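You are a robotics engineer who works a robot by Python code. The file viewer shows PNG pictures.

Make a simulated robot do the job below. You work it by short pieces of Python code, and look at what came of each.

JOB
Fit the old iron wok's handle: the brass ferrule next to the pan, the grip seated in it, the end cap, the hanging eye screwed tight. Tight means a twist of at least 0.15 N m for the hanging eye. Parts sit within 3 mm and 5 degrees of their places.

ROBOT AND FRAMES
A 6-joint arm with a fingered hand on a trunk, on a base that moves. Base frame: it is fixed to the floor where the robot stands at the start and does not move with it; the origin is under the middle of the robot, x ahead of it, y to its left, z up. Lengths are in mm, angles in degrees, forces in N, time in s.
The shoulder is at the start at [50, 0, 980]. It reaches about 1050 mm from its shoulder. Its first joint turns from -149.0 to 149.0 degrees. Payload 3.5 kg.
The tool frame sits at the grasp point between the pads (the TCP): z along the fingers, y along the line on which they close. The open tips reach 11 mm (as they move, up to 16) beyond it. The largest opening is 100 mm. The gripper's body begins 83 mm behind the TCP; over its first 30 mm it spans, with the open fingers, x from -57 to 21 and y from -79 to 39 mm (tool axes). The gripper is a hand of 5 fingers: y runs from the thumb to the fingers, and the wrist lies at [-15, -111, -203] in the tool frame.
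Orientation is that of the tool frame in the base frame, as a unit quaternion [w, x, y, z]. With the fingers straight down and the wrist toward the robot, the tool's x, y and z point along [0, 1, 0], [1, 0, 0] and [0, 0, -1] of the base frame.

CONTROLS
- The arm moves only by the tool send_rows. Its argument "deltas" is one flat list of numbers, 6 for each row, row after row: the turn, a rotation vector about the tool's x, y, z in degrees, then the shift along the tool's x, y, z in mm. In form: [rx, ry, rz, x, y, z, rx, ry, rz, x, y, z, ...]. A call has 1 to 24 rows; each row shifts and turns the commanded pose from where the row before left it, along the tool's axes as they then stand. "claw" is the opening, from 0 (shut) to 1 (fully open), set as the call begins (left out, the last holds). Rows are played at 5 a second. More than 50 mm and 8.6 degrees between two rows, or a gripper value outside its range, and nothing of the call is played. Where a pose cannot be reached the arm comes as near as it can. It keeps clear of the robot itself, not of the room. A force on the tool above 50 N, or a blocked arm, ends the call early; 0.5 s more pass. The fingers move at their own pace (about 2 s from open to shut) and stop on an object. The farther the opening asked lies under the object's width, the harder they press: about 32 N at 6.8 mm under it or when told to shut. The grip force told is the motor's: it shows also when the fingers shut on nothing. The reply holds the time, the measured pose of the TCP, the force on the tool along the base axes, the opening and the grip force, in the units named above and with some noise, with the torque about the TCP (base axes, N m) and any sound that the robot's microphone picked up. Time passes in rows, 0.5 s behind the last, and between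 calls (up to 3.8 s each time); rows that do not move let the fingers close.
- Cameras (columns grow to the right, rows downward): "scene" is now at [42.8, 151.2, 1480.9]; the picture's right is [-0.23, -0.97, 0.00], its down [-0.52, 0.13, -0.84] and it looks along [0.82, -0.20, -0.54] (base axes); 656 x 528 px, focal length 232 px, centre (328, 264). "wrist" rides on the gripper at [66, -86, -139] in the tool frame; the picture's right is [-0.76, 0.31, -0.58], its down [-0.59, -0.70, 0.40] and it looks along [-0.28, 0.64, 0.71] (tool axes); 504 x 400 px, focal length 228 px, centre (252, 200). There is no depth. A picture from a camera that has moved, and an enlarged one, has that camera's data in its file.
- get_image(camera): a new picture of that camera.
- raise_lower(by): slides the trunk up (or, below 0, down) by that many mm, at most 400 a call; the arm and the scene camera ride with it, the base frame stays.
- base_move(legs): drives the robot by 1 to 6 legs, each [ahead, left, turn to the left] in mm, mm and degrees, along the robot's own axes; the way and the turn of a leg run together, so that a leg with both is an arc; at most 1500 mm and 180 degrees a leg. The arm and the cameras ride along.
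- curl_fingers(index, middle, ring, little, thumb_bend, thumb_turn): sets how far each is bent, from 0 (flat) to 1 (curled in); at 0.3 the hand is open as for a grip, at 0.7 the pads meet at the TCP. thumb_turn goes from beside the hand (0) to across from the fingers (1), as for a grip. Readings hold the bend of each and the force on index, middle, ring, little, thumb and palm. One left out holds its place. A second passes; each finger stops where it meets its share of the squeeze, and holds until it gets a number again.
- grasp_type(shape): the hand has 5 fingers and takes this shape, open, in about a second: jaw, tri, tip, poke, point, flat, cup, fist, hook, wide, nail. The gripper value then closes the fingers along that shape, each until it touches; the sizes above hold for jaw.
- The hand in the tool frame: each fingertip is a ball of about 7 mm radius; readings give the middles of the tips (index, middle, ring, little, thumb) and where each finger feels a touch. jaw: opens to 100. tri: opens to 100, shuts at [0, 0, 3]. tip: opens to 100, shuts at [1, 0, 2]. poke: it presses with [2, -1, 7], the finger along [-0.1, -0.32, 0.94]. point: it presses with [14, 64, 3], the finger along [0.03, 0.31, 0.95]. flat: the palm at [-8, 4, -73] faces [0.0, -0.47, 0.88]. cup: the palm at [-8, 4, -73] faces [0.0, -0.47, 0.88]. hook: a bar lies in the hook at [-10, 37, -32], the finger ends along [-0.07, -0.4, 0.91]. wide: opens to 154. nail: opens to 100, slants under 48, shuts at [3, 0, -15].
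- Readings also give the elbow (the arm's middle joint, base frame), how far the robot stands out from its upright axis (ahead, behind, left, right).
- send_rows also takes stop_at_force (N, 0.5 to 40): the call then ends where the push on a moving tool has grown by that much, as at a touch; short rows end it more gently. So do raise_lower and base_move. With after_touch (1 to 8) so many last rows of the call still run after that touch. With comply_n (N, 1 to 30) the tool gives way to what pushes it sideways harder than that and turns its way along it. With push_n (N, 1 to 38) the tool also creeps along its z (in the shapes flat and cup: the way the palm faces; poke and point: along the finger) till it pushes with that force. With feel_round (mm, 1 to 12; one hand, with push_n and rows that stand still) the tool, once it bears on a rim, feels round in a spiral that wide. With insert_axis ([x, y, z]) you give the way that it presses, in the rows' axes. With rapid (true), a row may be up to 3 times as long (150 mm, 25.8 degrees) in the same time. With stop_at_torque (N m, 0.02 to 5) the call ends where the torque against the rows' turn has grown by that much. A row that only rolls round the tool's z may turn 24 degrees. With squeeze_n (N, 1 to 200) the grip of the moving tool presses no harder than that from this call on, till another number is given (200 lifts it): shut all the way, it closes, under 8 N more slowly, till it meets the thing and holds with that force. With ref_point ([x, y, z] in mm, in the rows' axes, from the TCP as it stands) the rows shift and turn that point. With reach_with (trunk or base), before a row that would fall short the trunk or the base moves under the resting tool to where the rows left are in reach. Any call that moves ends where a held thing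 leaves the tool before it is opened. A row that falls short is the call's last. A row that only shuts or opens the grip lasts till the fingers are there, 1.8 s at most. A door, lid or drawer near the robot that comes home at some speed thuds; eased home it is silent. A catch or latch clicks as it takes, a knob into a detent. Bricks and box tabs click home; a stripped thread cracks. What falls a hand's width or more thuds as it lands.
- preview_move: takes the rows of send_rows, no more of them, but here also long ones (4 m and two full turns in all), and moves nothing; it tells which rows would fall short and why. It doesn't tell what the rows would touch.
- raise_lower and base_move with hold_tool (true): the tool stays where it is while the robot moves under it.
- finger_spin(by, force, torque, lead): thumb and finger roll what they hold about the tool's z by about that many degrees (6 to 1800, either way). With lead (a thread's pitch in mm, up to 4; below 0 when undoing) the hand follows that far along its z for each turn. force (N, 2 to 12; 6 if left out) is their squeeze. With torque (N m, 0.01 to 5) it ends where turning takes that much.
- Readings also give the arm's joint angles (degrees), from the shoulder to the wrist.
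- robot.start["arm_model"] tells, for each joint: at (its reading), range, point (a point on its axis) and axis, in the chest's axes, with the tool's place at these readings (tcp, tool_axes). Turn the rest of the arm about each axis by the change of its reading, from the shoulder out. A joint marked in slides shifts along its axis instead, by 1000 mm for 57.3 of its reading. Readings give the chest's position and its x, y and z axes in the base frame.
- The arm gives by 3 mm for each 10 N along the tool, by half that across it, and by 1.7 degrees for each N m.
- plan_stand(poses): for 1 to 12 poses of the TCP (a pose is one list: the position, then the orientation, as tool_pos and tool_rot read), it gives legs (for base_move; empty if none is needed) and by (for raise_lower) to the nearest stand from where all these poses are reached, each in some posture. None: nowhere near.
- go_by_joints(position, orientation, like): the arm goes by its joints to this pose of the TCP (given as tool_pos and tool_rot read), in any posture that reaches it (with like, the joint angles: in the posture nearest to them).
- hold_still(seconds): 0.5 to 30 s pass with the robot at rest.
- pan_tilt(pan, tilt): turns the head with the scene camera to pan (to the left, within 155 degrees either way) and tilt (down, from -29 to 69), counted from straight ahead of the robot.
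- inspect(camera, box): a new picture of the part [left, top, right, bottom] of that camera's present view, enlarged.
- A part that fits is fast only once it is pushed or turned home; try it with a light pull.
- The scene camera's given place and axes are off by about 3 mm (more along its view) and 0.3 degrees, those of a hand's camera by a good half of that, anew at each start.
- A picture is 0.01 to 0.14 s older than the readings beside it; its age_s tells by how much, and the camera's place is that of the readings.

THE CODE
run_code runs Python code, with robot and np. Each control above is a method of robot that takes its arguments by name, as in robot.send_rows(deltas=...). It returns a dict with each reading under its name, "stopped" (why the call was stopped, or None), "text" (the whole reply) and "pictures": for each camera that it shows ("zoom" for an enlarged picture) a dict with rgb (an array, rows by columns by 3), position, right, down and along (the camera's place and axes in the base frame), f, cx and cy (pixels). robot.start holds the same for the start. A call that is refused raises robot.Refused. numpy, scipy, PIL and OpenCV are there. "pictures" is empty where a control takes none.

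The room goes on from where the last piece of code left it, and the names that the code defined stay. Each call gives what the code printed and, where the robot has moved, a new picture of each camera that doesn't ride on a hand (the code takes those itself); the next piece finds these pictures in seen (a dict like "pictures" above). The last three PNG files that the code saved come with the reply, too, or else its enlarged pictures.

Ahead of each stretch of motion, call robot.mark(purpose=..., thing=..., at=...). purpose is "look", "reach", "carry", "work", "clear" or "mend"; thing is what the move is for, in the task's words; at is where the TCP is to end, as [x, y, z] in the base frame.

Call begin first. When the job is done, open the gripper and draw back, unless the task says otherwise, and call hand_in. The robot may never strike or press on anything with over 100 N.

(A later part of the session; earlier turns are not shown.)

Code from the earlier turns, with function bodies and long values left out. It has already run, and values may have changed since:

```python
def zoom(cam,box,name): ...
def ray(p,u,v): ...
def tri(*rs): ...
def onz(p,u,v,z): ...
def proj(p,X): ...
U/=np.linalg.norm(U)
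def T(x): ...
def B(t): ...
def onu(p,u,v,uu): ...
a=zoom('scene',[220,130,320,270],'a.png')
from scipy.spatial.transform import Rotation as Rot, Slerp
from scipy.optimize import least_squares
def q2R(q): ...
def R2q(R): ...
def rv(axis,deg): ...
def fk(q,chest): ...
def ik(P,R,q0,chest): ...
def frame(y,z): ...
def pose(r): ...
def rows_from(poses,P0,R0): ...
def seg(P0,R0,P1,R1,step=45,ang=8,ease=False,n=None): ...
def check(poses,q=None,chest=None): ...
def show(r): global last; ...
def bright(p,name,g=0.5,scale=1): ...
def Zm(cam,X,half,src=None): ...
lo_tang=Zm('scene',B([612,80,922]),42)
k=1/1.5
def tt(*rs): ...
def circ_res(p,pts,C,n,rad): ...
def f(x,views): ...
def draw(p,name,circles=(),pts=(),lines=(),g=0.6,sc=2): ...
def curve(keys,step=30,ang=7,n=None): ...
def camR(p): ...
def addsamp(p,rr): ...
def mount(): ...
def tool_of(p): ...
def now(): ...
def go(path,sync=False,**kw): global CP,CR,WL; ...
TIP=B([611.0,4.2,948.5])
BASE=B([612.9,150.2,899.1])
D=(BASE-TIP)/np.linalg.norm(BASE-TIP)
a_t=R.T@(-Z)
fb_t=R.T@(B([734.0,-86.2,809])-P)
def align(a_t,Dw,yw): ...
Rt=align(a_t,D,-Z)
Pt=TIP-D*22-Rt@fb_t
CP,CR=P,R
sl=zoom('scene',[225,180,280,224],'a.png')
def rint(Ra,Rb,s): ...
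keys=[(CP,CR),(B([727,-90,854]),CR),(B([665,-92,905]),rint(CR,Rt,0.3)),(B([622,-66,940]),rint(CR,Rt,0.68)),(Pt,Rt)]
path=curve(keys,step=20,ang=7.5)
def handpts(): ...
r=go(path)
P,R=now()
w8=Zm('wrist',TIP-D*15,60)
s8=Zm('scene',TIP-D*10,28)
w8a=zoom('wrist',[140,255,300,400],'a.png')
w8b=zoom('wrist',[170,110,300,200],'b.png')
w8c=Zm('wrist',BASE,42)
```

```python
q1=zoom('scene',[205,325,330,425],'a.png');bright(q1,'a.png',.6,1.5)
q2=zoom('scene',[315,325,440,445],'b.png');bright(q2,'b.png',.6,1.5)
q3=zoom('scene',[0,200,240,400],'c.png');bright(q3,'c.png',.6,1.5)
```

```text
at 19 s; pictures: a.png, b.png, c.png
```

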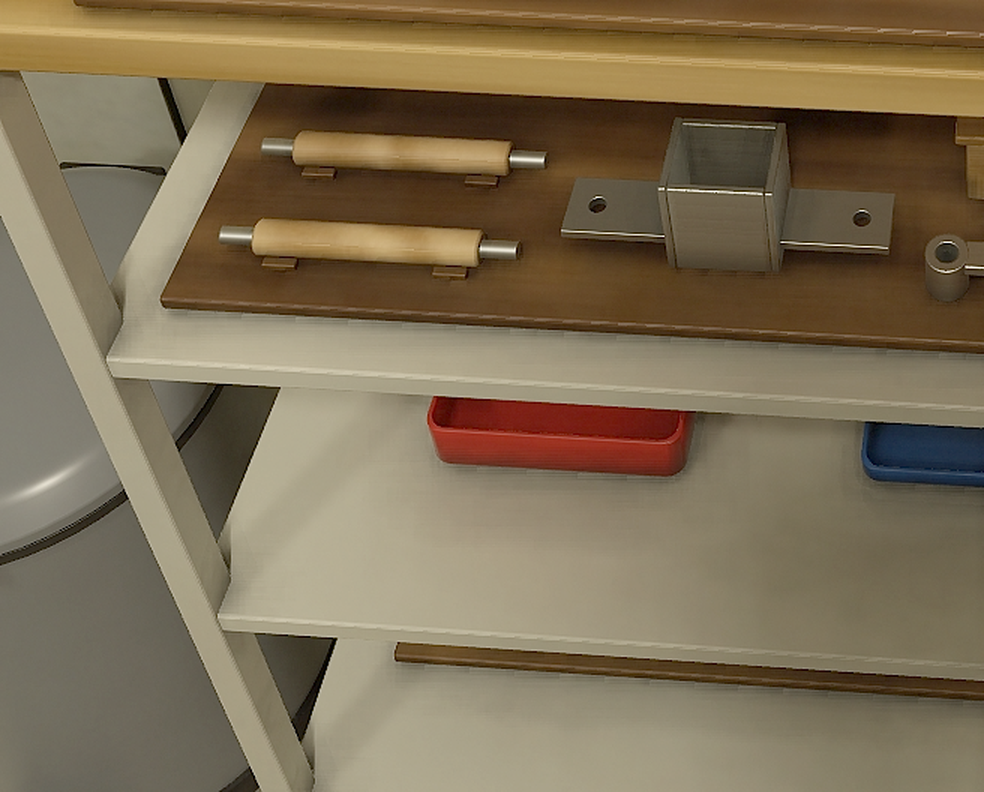

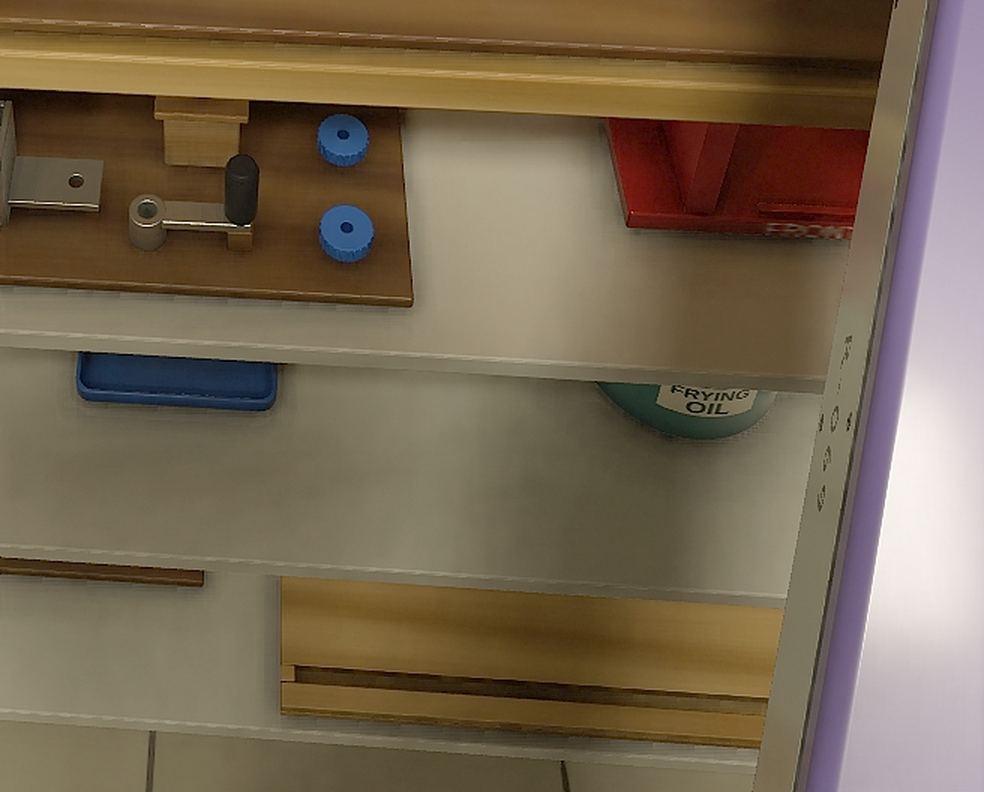

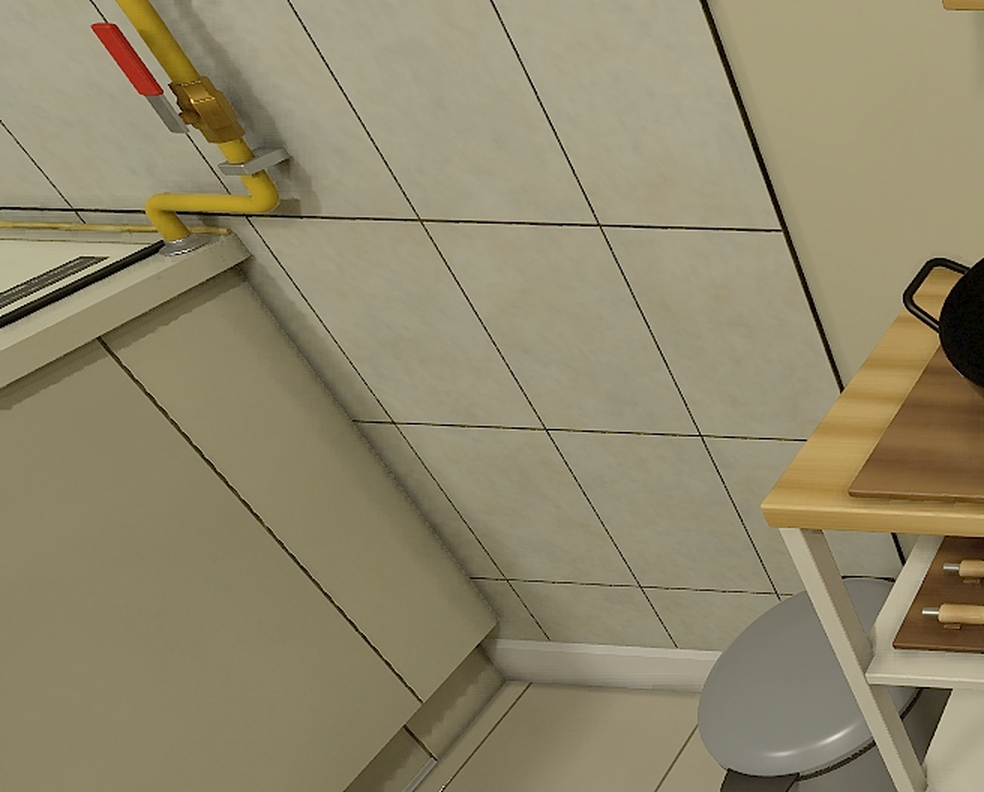

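```python
def plane(p,a,b):
    o,d1=ray(p,*a);_,d2=ray(p,*b);n=np.cross(d1,d2);return o,n/np.linalg.norm(n)
o1_,n1=plane(w8c,(566/2,120/2),(515/2,440/2))
def hit(rayy,pl): o,d=rayy; return o+d*((pl[0]-o)@pl[1])/(d@pl[1])
s8t=Zm('scene',B([612,80,922]),42)
TIP2=hit(ray(s8,433/1.5,408/1.5),(o1_,n1)); BASE2=hit(ray(lo_tang,227*k,454.5*k),(o1_,n1))
print(T(TIP2),T(BASE2),'base tri',tt(ray(w8c,513/2,450/2),ray(lo_tang,227*k,454.5*k)))
D2=(BASE2-TIP2)/np.linalg.norm(BASE2-TIP2);print(T(D2)*100,np.degrees(np.arcsin(-D2[2])))
def cres(p,pts,C,n,rad):
    # pixel distance of points to the projected circle, in mm at the circle's range
    a=np.cross(n,[0.3,0.5,0.81]);a/=np.linalg.norm(a);b=np.cross(n,a)
    t=np.linspace(0,2*np.pi,721)[:,None];X=C+rad*(a*np.cos(t)+b*np.sin(t))-p['position'];zz=X@p['along']
    uv=np.stack([p['cx']+p['f']*(X@p['right'])/zz,p['cy']+p['f']*(X@p['down'])/zz],1)
    out=[]
    for q in np.array(pts,float):
        i=np.argmin(((uv[:-1]-q)**2).sum(1));tg=uv[i+1]-uv[i-1 if i else -2];tg/=np.linalg.norm(tg)+1e-12
        e=q-uv[i];sgn=np.sign(tg[0]*e[1]-tg[1]*e[0]);dd=abs(tg[0]*e[1]-tg[1]*e[0])
        if np.linalg.norm(e)>3: dd=np.linalg.norm(e)
        out.append(sgn*dd*zz.mean()/p['f'])
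    return np.array(out)
A2=lambda l:np.array(l,float)/2; A15=lambda l:np.array(l,float)/1.5
to=A2([(284,215),(312,112),(560,82),(631,235),(590,332),(325,335)]);ti=A2([(323,210),(360,120),(450,83),(545,115),(598,225),(560,308),(460,346),(370,312)])
hb=A2([(420,219),(460,235),(479,275),(465,315)]);ht=A2([(360,270),(372,228),(425,203),(492,272),(385,318)]);bo=A2([(263,275),(285,358),(330,407)])
sb=A15([(580,285),(590,335),(610,390),(628,422)]);st=A15([(773,375),(762,325),(745,290),(722,295),(735,345),(760,392)])
def ff(x):
    C=B(x[:3]);n=B([x[3],1,x[4]]);n/=np.linalg.norm(n);Ro,Ri,H,Hf,rh=x[5:]
    return np.r_[cres(w8,to,C,n,Ro),cres(w8,ti,C,n,Ri),cres(w8,hb,C+n*H,n,rh),cres(w8,ht,C+n*Hf,n,rh),cres(w8,bo,C+n*H,n,Ro),cres(s8,sb,C+n*H,n,Ro),cres(s8,st,C,n,Ro),(Ro-15.5)*.5]
s=least_squares(ff,[622,-43,960,0,-.3,15.5,12,22,18,6.5],diff_step=None,x_scale=[1,1,1,.02,.02,1,1,1,1,1]);x=s.x;print(x,np.abs(s.fun).max())
C=B(x[:3]);n=B([x[3],1,x[4]]);n/=np.linalg.norm(n);H=x[7]
print('axis',T(n)*100,'angle to tang',np.degrees(np.arccos(n@D2)))
cs=[(C,n,x[5]),(C+n*H,n,x[5]),(C+n*H,n,x[9]),(C,n,x[6])]
draw(w8,'a.png',circles=cs,lines=[(TIP2,BASE2)]);draw(s8,'b.png',circles=cs,lines=[(TIP2-D2*50,BASE2)],sc=1.5)
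```

```text
[611.41   4.27 948.52] [610.44 150.98 900.75] base tri (array([609.44, 151.44, 902.6 ]), array([1.05, 1.05]))
[ -0.62  95.08 -30.96] 18.03565133904596
[616.62 -45.69 968.91   0.22  -0.57  15.1   11.58  22.49  19.     5.92] 1.2214214428917565
axis [ 19.08  85.1  -48.92] angle to tang 16.366566976489583
at 19 s; pictures: a.png, b.png
```

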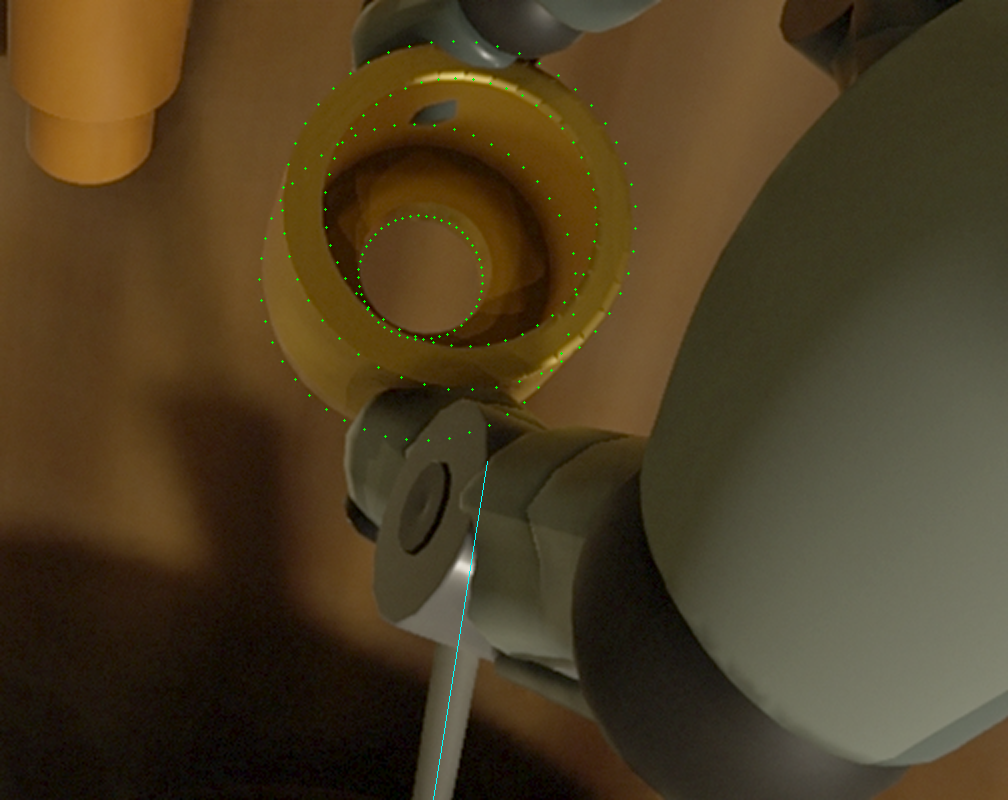

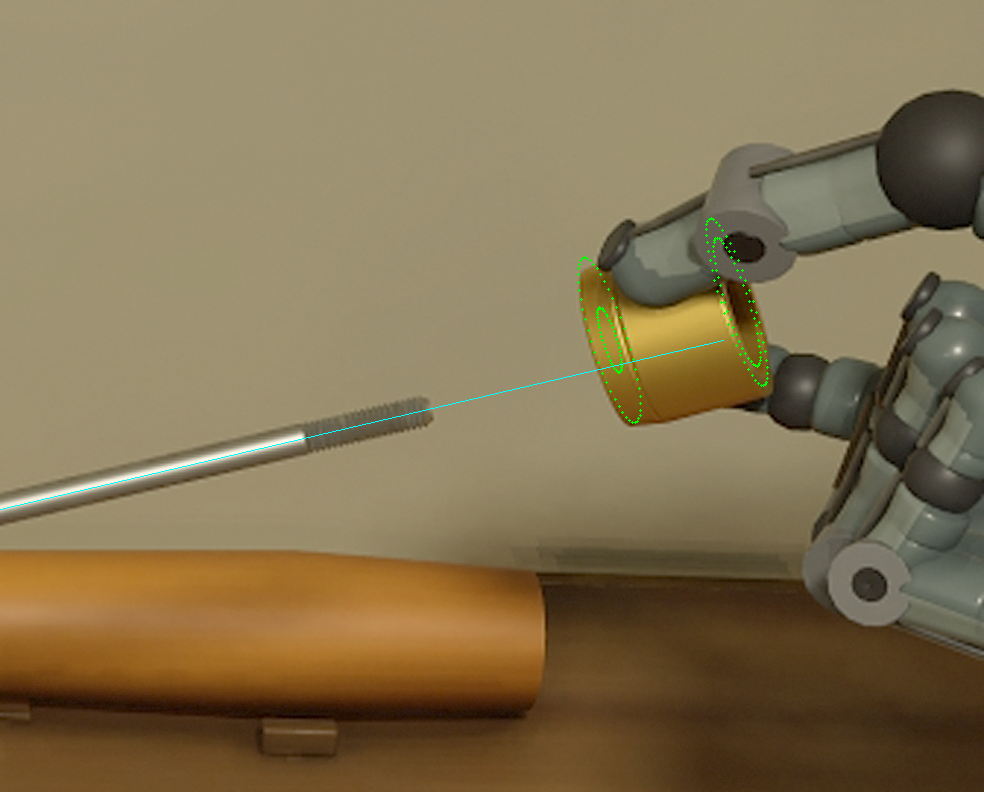

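```python
P,R=now()
a_t=R.T@n; fb_t=R.T@(C+n*H-P); ft_t=R.T@(C-P)
print('axis',a_t,'bottom',fb_t,'top',ft_t)
pm=np.array([8.4,-1.8,2.7]); print('pinch mid off axis',np.cross(pm-ft_t,a_t),(pm-ft_t)@a_t, 'pinch line . axis',np.array([14.4,26,2.6])@a_t/29.8)
for L in (20,40,60,80,100,120,135): print(L,ft_t-a_t*L)
def minrot(a,b):
    ax=np.cross(a,b);return Rot.from_rotvec(ax/np.linalg.norm(ax)*np.arctan2(np.linalg.norm(ax),a@b)).as_matrix()
TIP,BASE,D=TIP2,BASE2,D2
Rt=minrot(n,D)@R
check([(TIP-D*6-Rt@fb_t,Rt),(BASE+D*6-Rt@fb_t,Rt)])
for roll in (-10,-20):
    R_=rv(D,roll)@Rt; check([(TIP-D*6-R_@fb_t,R_),(BASE+D*6-R_@fb_t,R_)])
```

```text
axis [-0.33  0.18  0.93] bottom [ 3.1  -0.39 12.5 ] top [10.53 -4.48 -8.33]
pinch mid off axis [ 0.48 -1.67  0.5 ] 11.4052499162188 pinch line . axis 0.07997510265531382
20 [ 17.14  -8.12 -26.85]
40 [ 23.74 -11.76 -45.37]
60 [ 30.35 -15.4  -63.9 ]
80 [ 36.96 -19.04 -82.42]
100 [  43.56  -22.68 -100.94]
120 [  50.17  -26.32 -119.47]
135 [  55.12  -29.05 -133.36]
[604. -12. 952.] q [  39.  117.    6.   49. -110.  107.] box umax 633 zmin 883 cam [ 623. -153. 1056.] wr [ 526. -182. 1089.] 
[603. 146. 900.] q [ 22. 113.   2.  43. -96. 116.] box umax 632 zmin 831 cam [ 622.    6. 1005.] wr [ 525.  -24. 1037.] 
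[605. -12. 950.] q [  40.  116.    5.   51. -105.   98.] box umax 640 zmin 874 cam [ 613. -152. 1057.] wr [ 514. -187. 1073.] 
[604. 146. 899.] q [ 22. 112.   1.  45. -90. 107.] box umax 639 zmin 822 cam [ 612.    6. 1006.] wr [ 513.  -29. 1022.] 
[605. -13. 949.] q [  41.  114.    4.   54. -101.   89.] box umax 651 zmin 867 cam [ 604. -153. 1057.] wr [ 505. -192. 1056.] 
[604. 145. 898.] q [ 23. 111.   1.  48. -85.  97.] box umax 650 zmin 815 cam [ 602.    5. 1005.] wr [ 504.  -34. 1005.]
at 19 s; pictures: none, as the robot has not moved
```

```python
Rt=rv(D,-6)@Rt
CP,CR=now()
Pt=TIP-D*6-Rt@fb_t
path=seg(CP,CR,Pt,Rt,step=8,ang=4)
r=go(path)
print(r['fingertips'],r['finger forces'])
P,R=now()
w9=Zm('wrist',TIP-D*10,48); s9=Zm('scene',TIP-D*10,24)
cs=[(P+R@ft_t,R@a_t,15.1),(P+R@fb_t,R@a_t,15.1),(P+R@fb_t,R@a_t,5.9)]
draw(w9,'a.png',circles=cs,lines=[(TIP,BASE)],pts=[TIP]);draw(s9,'b.png',circles=cs,lines=[(TIP-D*50,BASE)],sc=1.5)
e=P+R@fb_t-TIP; print('off',T(e-D*(e@D)),e@D)
```

```text
t 20.4 stop None T [604.81 -11.53 950.  ] F(T) [-0.79 -0.14 -0.9 ] tq [-0.03, -0.01, 0.01] w 20.6 ff 17.7 q [40.0, 115.9, 0.0, 5.0, 50.3, -106.6, 101.5]
  | touch: [[3.5, 14.2, 3.8], -, -, -, [0.2, -14.9, 3.4]]
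  tool [604.99 -12.24 950.21] cmd-meas [-0.41 -0.09  0.72] [-0.05  0.03  0.34]
[[3.3, 17.4, 5.0], [-8.5, -15.2, -48.8], [-24.1, -18.7, -54.6], [-31.8, -18.1, -63.0], [-0.1, -19.9, 3.1]] [18.0, 0.1, 0.1, 0.0, 17.2, 0.0]
off [ 0.4  -0.19 -0.6 ] -5.698186225504028
at 20 s; pictures: scene, a.png, b.png
```

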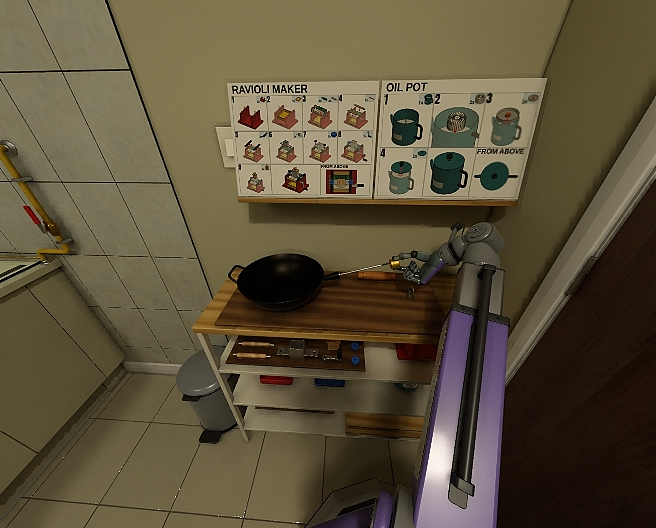

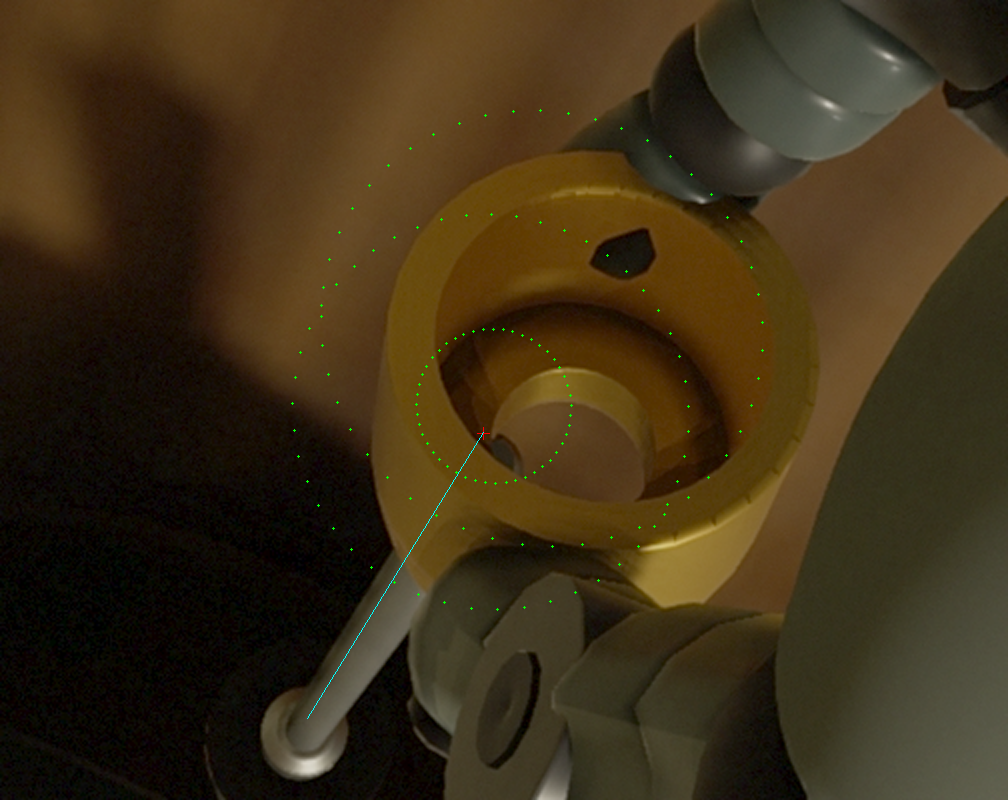

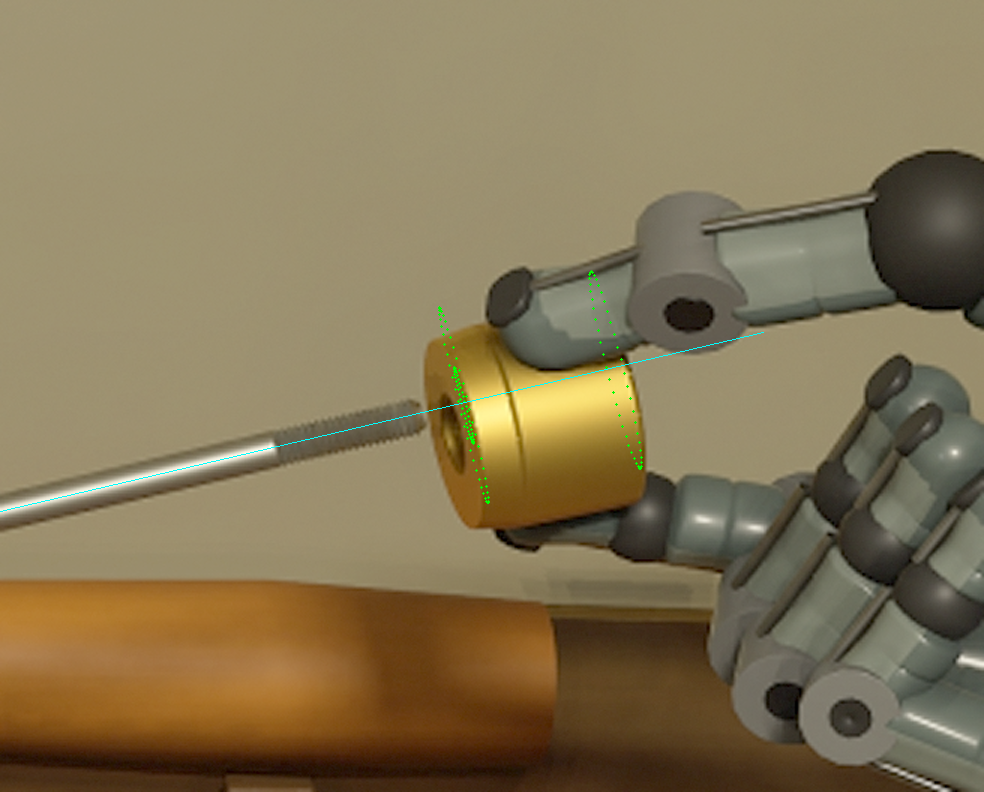

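```python
for i in range(2):
    r=show(robot.hold_still(seconds=0.7)); print(r['fingertips'][0],r['fingertips'][4],r['finger forces'])
WL=robot.get_image(camera='wrist')['pictures']['wrist'];addsamp(WL,r)
P,R=now();print(T(P))
w9=Zm('wrist',TIP-D*10,48); s9=Zm('scene',TIP-D*10,24)
draw(w9,'a.png');draw(s9,'b.png',sc=1.5)
```

```text
t 21.1 stop None T [604.78 -11.43 950.1 ] F(T) [ 0.9  -0.56 -1.  ] tq [-0.01, 0.03, -0.03] w 22.2 ff 17.9 q [40.0, 116.0, 0.0, 5.0, 50.3, -106.5, 101.5]
  | mean force: [0.02, -0.08, -1.0]
  | touch: [[3.1, 13.8, 4.0], -, -, -, [3.1, -16.0, 3.2]]
[2.7, 17.5, 3.2] [4.2, -21.7, 2.7] [17.0, 0.0, 0.0, 0.1, 16.4, 0.0]
t 21.8 stop None T [604.81 -11.53 950.1 ] F(T) [ 0.51  0.05 -0.4 ] tq [-0.04, -0.03, 0.0] w 22.2 ff 18.0 q [40.0, 116.0, 0.0, 5.0, 50.3, -106.5, 101.5]
  | mean force: [0.28, 0.04, -0.7]
  | touch: [[2.6, 14.4, 4.4], -, -, -, [2.6, -15.7, 3.2]]
[2.7, 17.5, 3.2] [4.2, -21.7, 2.7] [17.2, 0.0, 0.0, 0.0, 16.3, 0.0]
[605.02 -12.06 950.35]
at 22 s; pictures: scene, a.png, b.png
```

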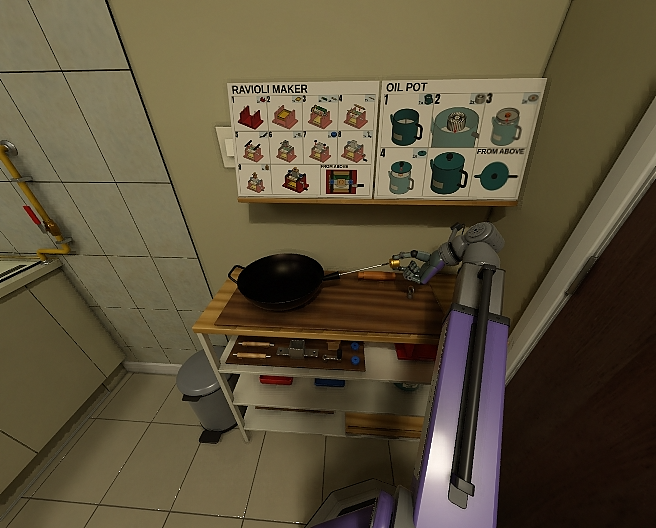

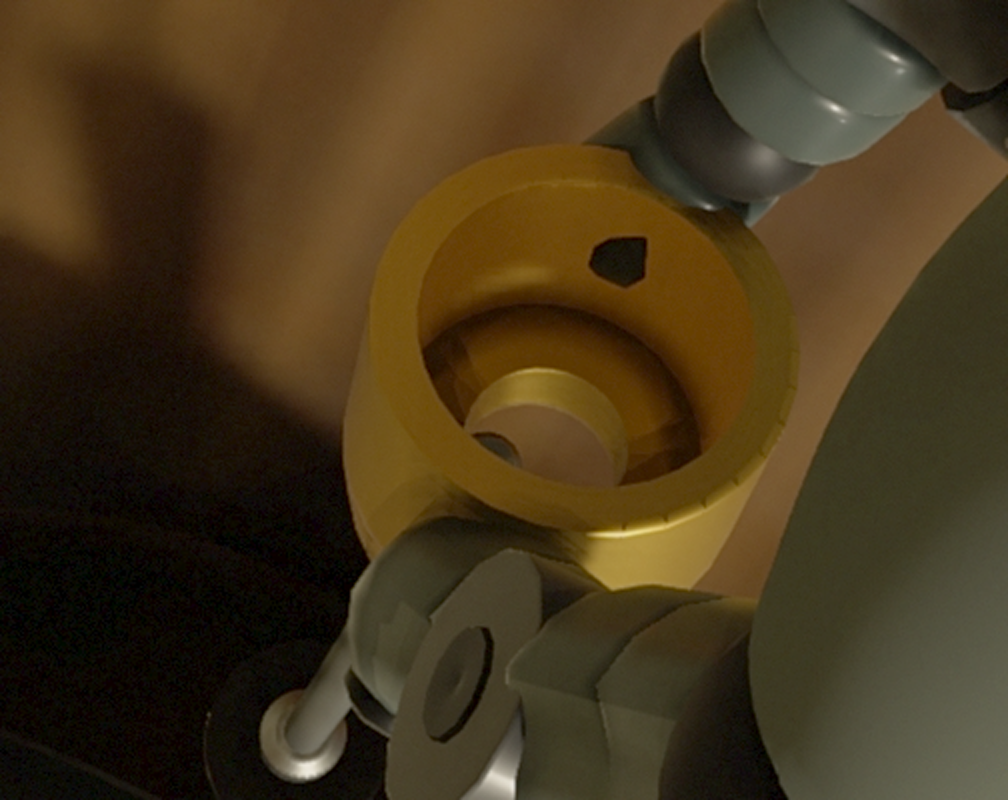

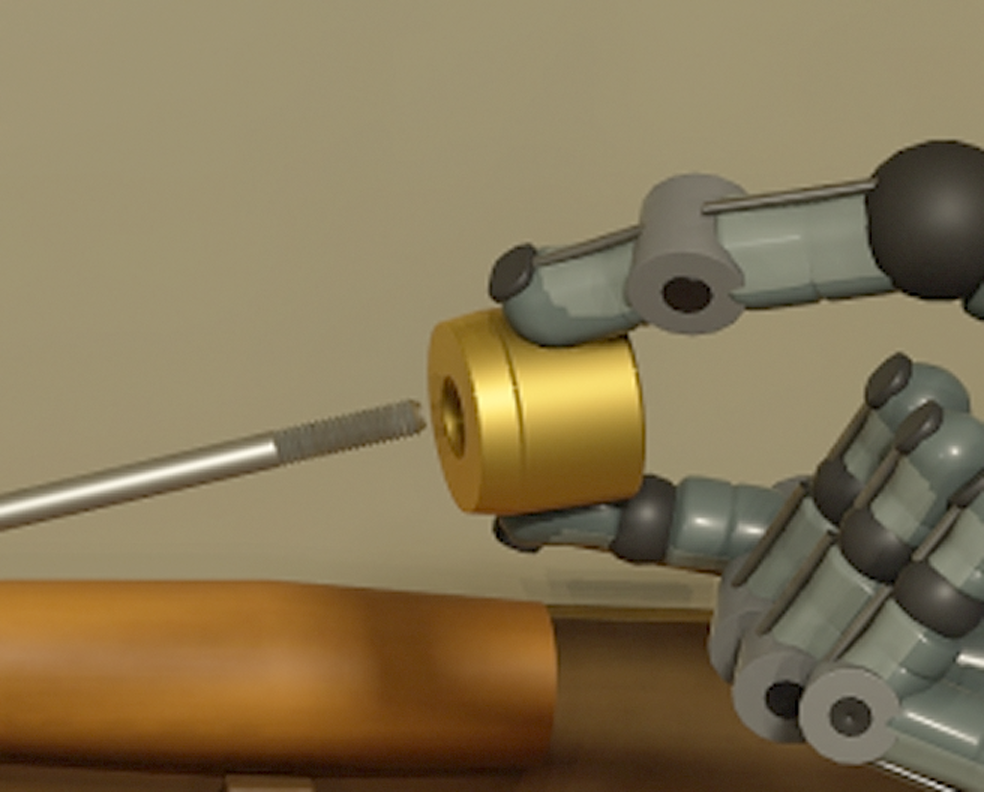

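```python
to=A2([(370,325),(400,222),(480,160),(560,145),(770,255),(799,360),(770,455),(690,518),(610,535),(490,510),(400,425)])
ti=A2([(418,320),(450,228),(560,183),(680,215),(754,350),(720,440),(610,487),(500,460)])
hb=A2([(480,420),(535,403),(590,425),(613,470)]);ht=A2([(467,420),(495,380),(540,367),(600,395),(627,455)])
sb=A15([(427,365),(432,330),(442,322),(462,350),(478,420),(483,480),(473,512),(455,495),(437,440)]);st=A15([(630,338),(641,385),(646,440),(641,490)])
sh=A15([(441,400),(449,376),(462,410),(464,440),(457,458),(445,430)])
def ff(x):
    C=B(x[:3]);n=B([x[3],1,x[4]]);n/=np.linalg.norm(n);Ro,Ri,H,Hf,rh,Rb,ax=x[5:]
    return np.r_[cres(w9,to,C,n,Ro),cres(w9,ti,C,n,Ri),cres(w9,hb,C+n*H,n,rh),cres(w9,ht,C+n*Hf,n,rh),cres(s9,sb,C+n*(H+ax),n,Rb),cres(s9,sh,C+n*(H+ax),n,rh),cres(s9,st,C+n*ax,n,Ro),(Ro-15.4)*.5,ax*.1]
s=least_squares(ff,[612,-22,955,-.2,-.1,15.4,12,22,18,6.0,14,0],x_scale=[1,1,1,.02,.02,1,1,1,1,1,1,1]);x=s.x;print(x,np.abs(s.fun).max())
C=B(x[:3]);n=B([x[3],1,x[4]]);n/=np.linalg.norm(n);H=x[7]
print('axis',T(n)*100,'angle to tang',np.degrees(np.arccos(n@D)))
cs=[(C,n,x[5]),(C+n*H,n,x[10]),(C+n*H,n,x[9]),(C,n,x[6])]
draw(w9,'a.png',circles=cs,lines=[(TIP,BASE)]);draw(s9,'b.png',circles=cs,lines=[(TIP-D*50,BASE)],sc=1.5)
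print('tip by both',tt(ray(w9,495/2,458/2),ray(s9,425/1.5,416/1.5)),'base',tt(ray(w9,307/2,733/2),ray(w8c,513/2,450/2),ray(lo_tang,227*k,454.5*k)))
e=C+n*H-TIP; print('off',T(e-D*(e@D)),e@D)
print(R.T@n,R.T@(C+n*H-P))
```

```text
[609.05 -20.04 953.59  -0.11  -0.15  15.12  11.84  24.09  18.39   6.28
  14.53  -2.72] 0.3595352189830356
axis [-11.    98.36 -14.27] angle to tang 11.43528233485336
tip by both (array([609.52,   4.79, 949.3 ]), array([0.32, 0.32])) base (array([609.59, 151.42, 902.36]), array([0.31, 1.18, 0.94]))
off [-5.01  0.39  1.31] -1.0567631233038257
[-0.42  0.    0.91] [-3.51 -1.77 15.28]
at 22 s; pictures: a.png, b.png
```

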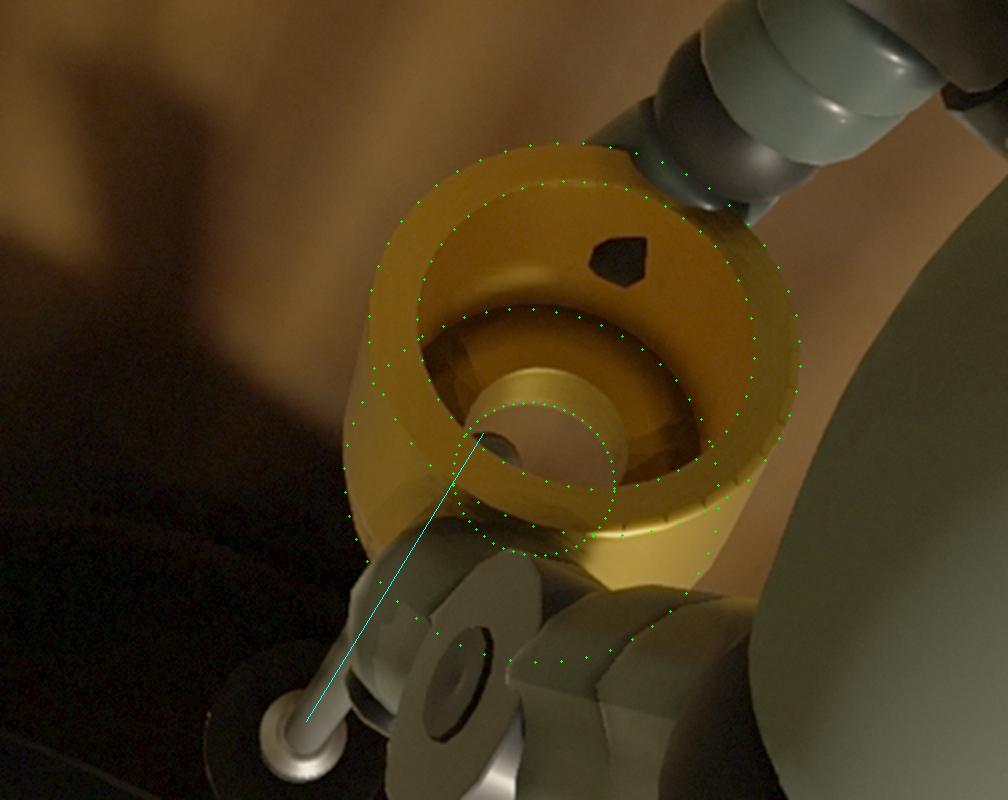

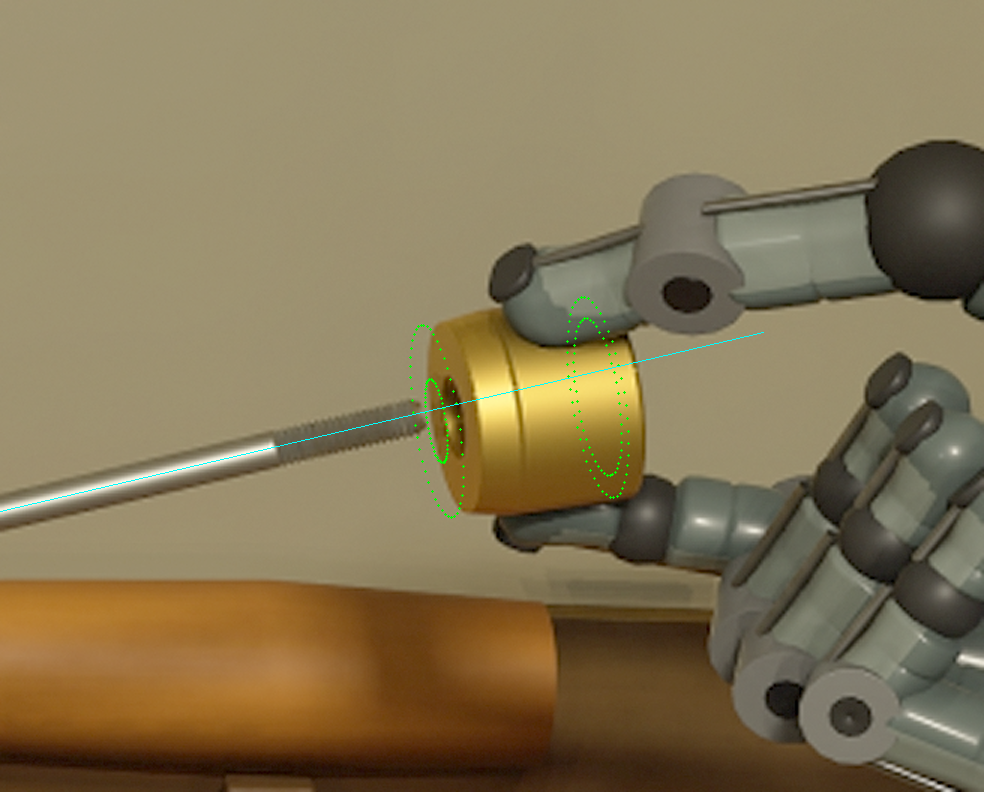

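```python
TIP=B([609.5,6.0,949.0]);BASE=B([609.6,152.0,902.0]);D=(BASE-TIP)/np.linalg.norm(BASE-TIP)
a_t=R.T@n; fb_t=R.T@(C+n*H-P); ft_t=R.T@(C-P)
Rt=minrot(n,D)@R
CP,CR=now()
b0=C+n*H
path=[]
for s_ in (0.35,0.7,1.0):
    R_=rint(CR,Rt,s_); b=b0+(TIP-D*1.5-b0)*s_; path.append((b-R_@fb_t,R_))
L=np.linalg.norm(BASE-TIP)
for l in [2,7,14]+list(np.linspace(24,L-10,9)): path.append((TIP+D*l-Rt@fb_t,Rt))
check(path[::3]+path[-1:])
r=go(path,stop_at_force=4)
print(r['fingertips'][0],r['fingertips'][4],r['finger forces'])
P,R=now()
b=P+R@fb_t;e=b-TIP; print('off',T(e-D*(e@D)),e@D,L)
w10=Zm('wrist',b,48); s10=Zm('scene',b,24)
cs=[(P+R@ft_t,R@a_t,15.1),(P+R@fb_t,R@a_t,14.5),(P+R@fb_t,R@a_t,6.3)]
draw(w10,'a.png',circles=cs,lines=[(TIP,BASE)]);draw(s10,'b.png',circles=cs,lines=[(TIP,BASE)],sc=1.5);bright(WL,'c.png',.45,2)
```

```text
[606. -12. 951.] q [  39.  117.    5.   46. -105.  102.] box umax 637 zmin 875 cam [ 611. -145. 1066.] wr [ 511. -173. 1088.] 
[606.  -7. 951.] q [  37.  120.    4.   39. -102.  104.] box umax 638 zmin 873 cam [ 600. -128. 1080.] wr [ 498. -146. 1102.] 
[606.  14. 944.] q [  34.  119.    3.   38. -101.  105.] box umax 639 zmin 866 cam [ 600. -107. 1073.] wr [ 498. -125. 1096.] 
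[606.  56. 931.] q [ 29. 119.   3.  36. -97. 108.] box umax 639 zmin 853 cam [ 600.  -64. 1059.] wr [ 498.  -82. 1082.] 
[606.  99. 917.] q [ 24. 118.   2.  34. -94. 112.] box umax 639 zmin 839 cam [ 600.  -22. 1045.] wr [ 498.  -40. 1068.] 
[607. 127. 908.] q [ 20. 117.   1.  32. -92. 114.] box umax 639 zmin 830 cam [ 601.    7. 1036.] wr [ 498.  -11. 1059.] 
t 28.8 stop None T [605.33 126.94 907.6 ] F(T) [-0.88 -0.9  -1.3 ] tq [0.01, 0.03, 0.0] w 22.4 ff 17.7 q [20.4, 116.9, 0.0, 1.4, 32.9, -91.7, 113.5]
  | touch: [[3.4, 14.2, 4.2], -, -, -, [3.8, -16.0, 2.7]]
  tool [605.75 127.6  907.95] cmd-meas [ 0.76 -0.36 -0.18] [-0.26  0.3  -0.12]
[2.7, 17.5, 3.2] [2.7, -20.2, 3.0] [17.1, 0.0, 0.0, 0.0, 16.4, 0.0]
off [-0.85  0.11  0.34] 143.66896073223018 153.37864910084454
at 29 s; pictures: scene, a.png, b.png, c.png
```

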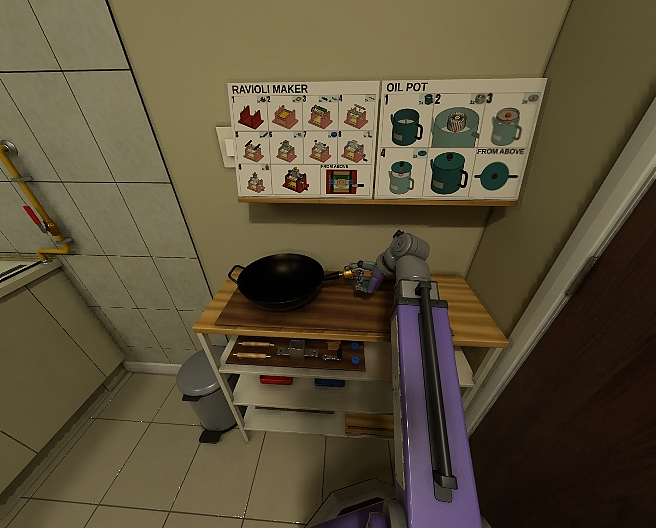

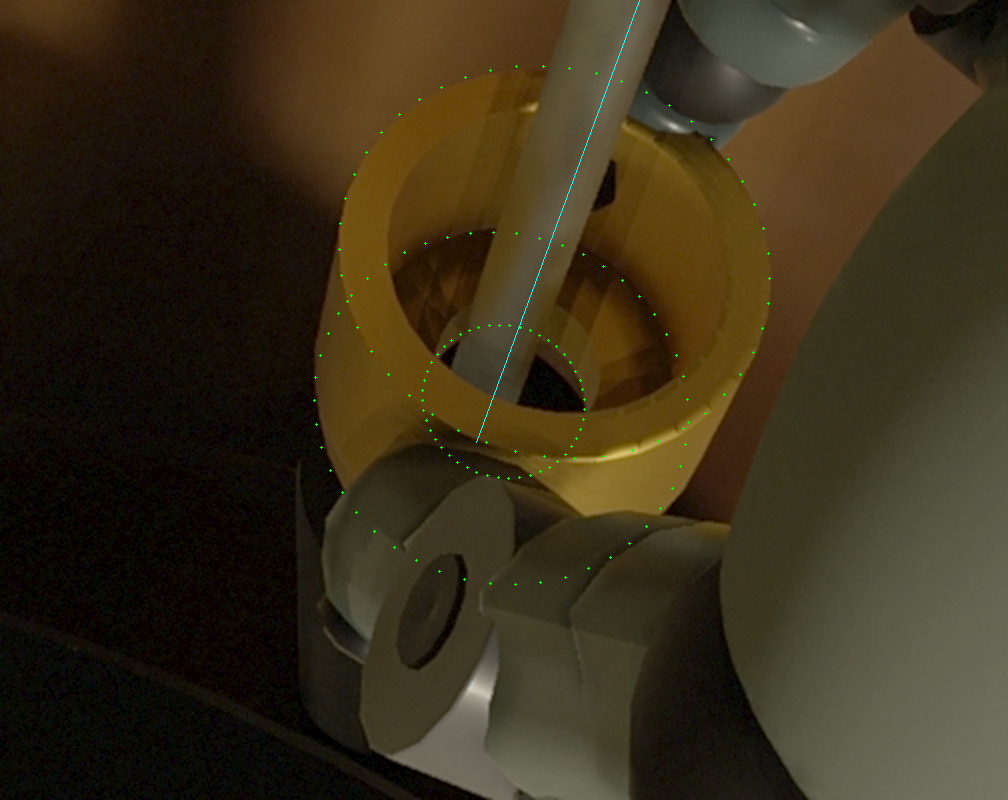

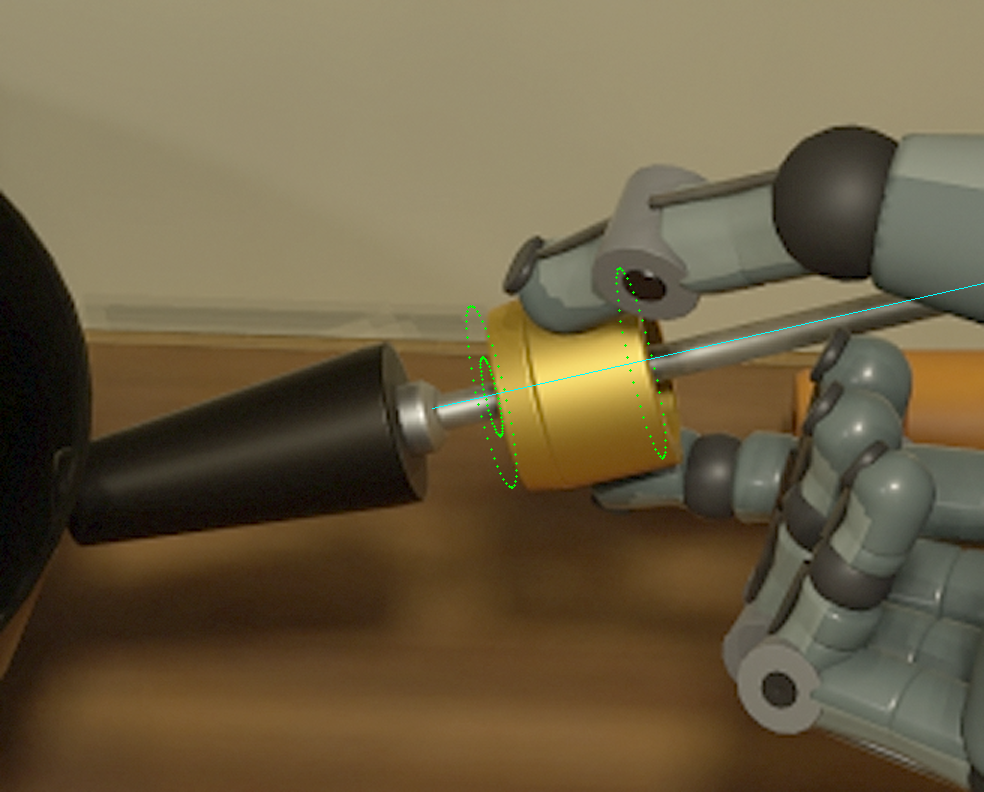

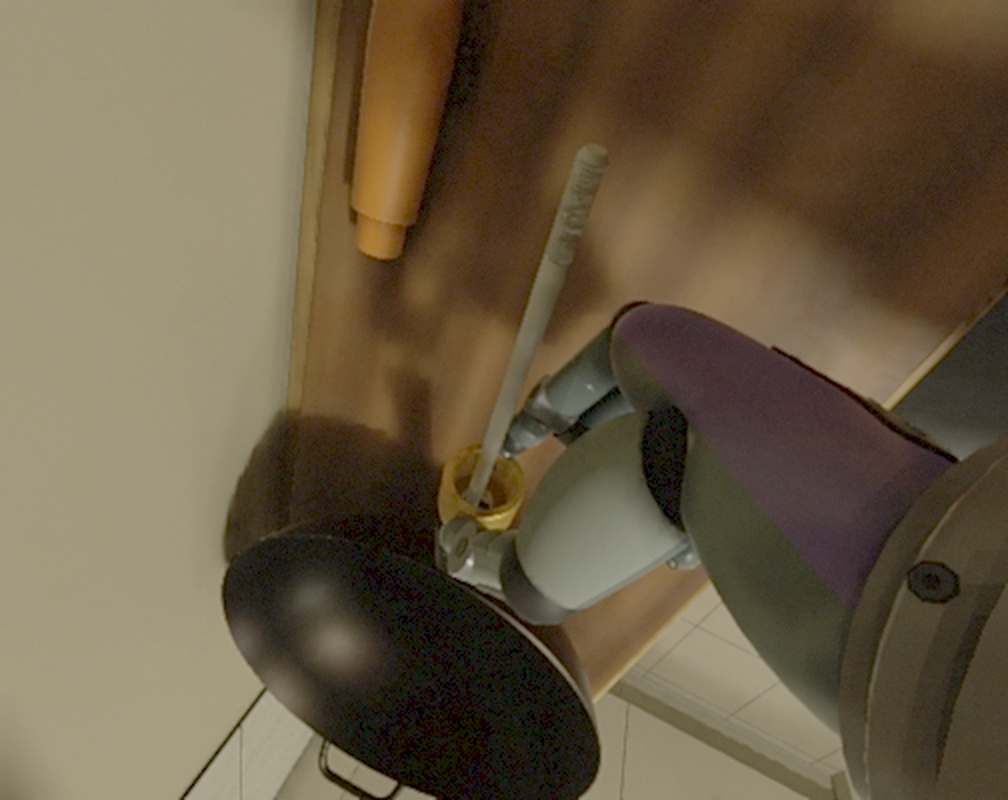

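```python
W10=WL
w10t=Zm('wrist',TIP+D*12,50); w10g=Zm('wrist',B([712,60,826]),70)
draw(w10t,'a.png',lines=[(TIP,BASE)],g=.45)
off=U*1.6
CP,CR=now()
path=[(CP+off*min(1,(i+1)/2)+D*l,CR) for i,l in enumerate([4,8,11,13.5,16,18,20,22])]
robot.mark(purpose='work',thing='brass ferrule',at=list(CP+off+D*18))
r=go(path,stop_at_force=5)
print(r['fingertips'][0],r['fingertips'][4],r['finger forces'])
P,R=now()
b=P+R@fb_t;e=b-TIP; print('off',T(e-D*(e@D)),e@D,L)
w11=Zm('wrist',b,48); s11=Zm('scene',b,24)
draw(w11,'c.png',g=.45);draw(s11,'b.png',sc=1.5)
```

```text
t 31.0 stop stopped in row 8: the force on the tool changed by as much as was asked; the commanded pose now lies on the row's line, as far along as the tool got T [606.35 144.73 902.5 ] F(T) [ 0.77 -2.17 -1.8 ] tq [-0.02, 0.03, -0.04] w 23.0 ff 17.7 q [18.2, 116.4, 0.0, 1.4, 31.9, -90.2, 114.9]
  | touch: [[4.1, 14.6, 3.7], -, -, -, [3.2, -14.2, 3.3]]
  | stopped in row 8: the force on the tool changed by as much as was asked; the commanded pose now lies on the row's line, as far along as the tool got
  tool [607.14 145.64 903.34] cmd-meas [0. 0. 0.] [0. 0. 0.]
[2.5, 18.2, 3.8] [2.5, -20.3, 3.4] [18.0, 0.0, 0.0, 0.0, 15.8, 0.0]
off [0.55 0.45 1.39] 162.25193479108123 153.37864910084454
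at 31 s; pictures: scene, a.png, c.png, b.png
```

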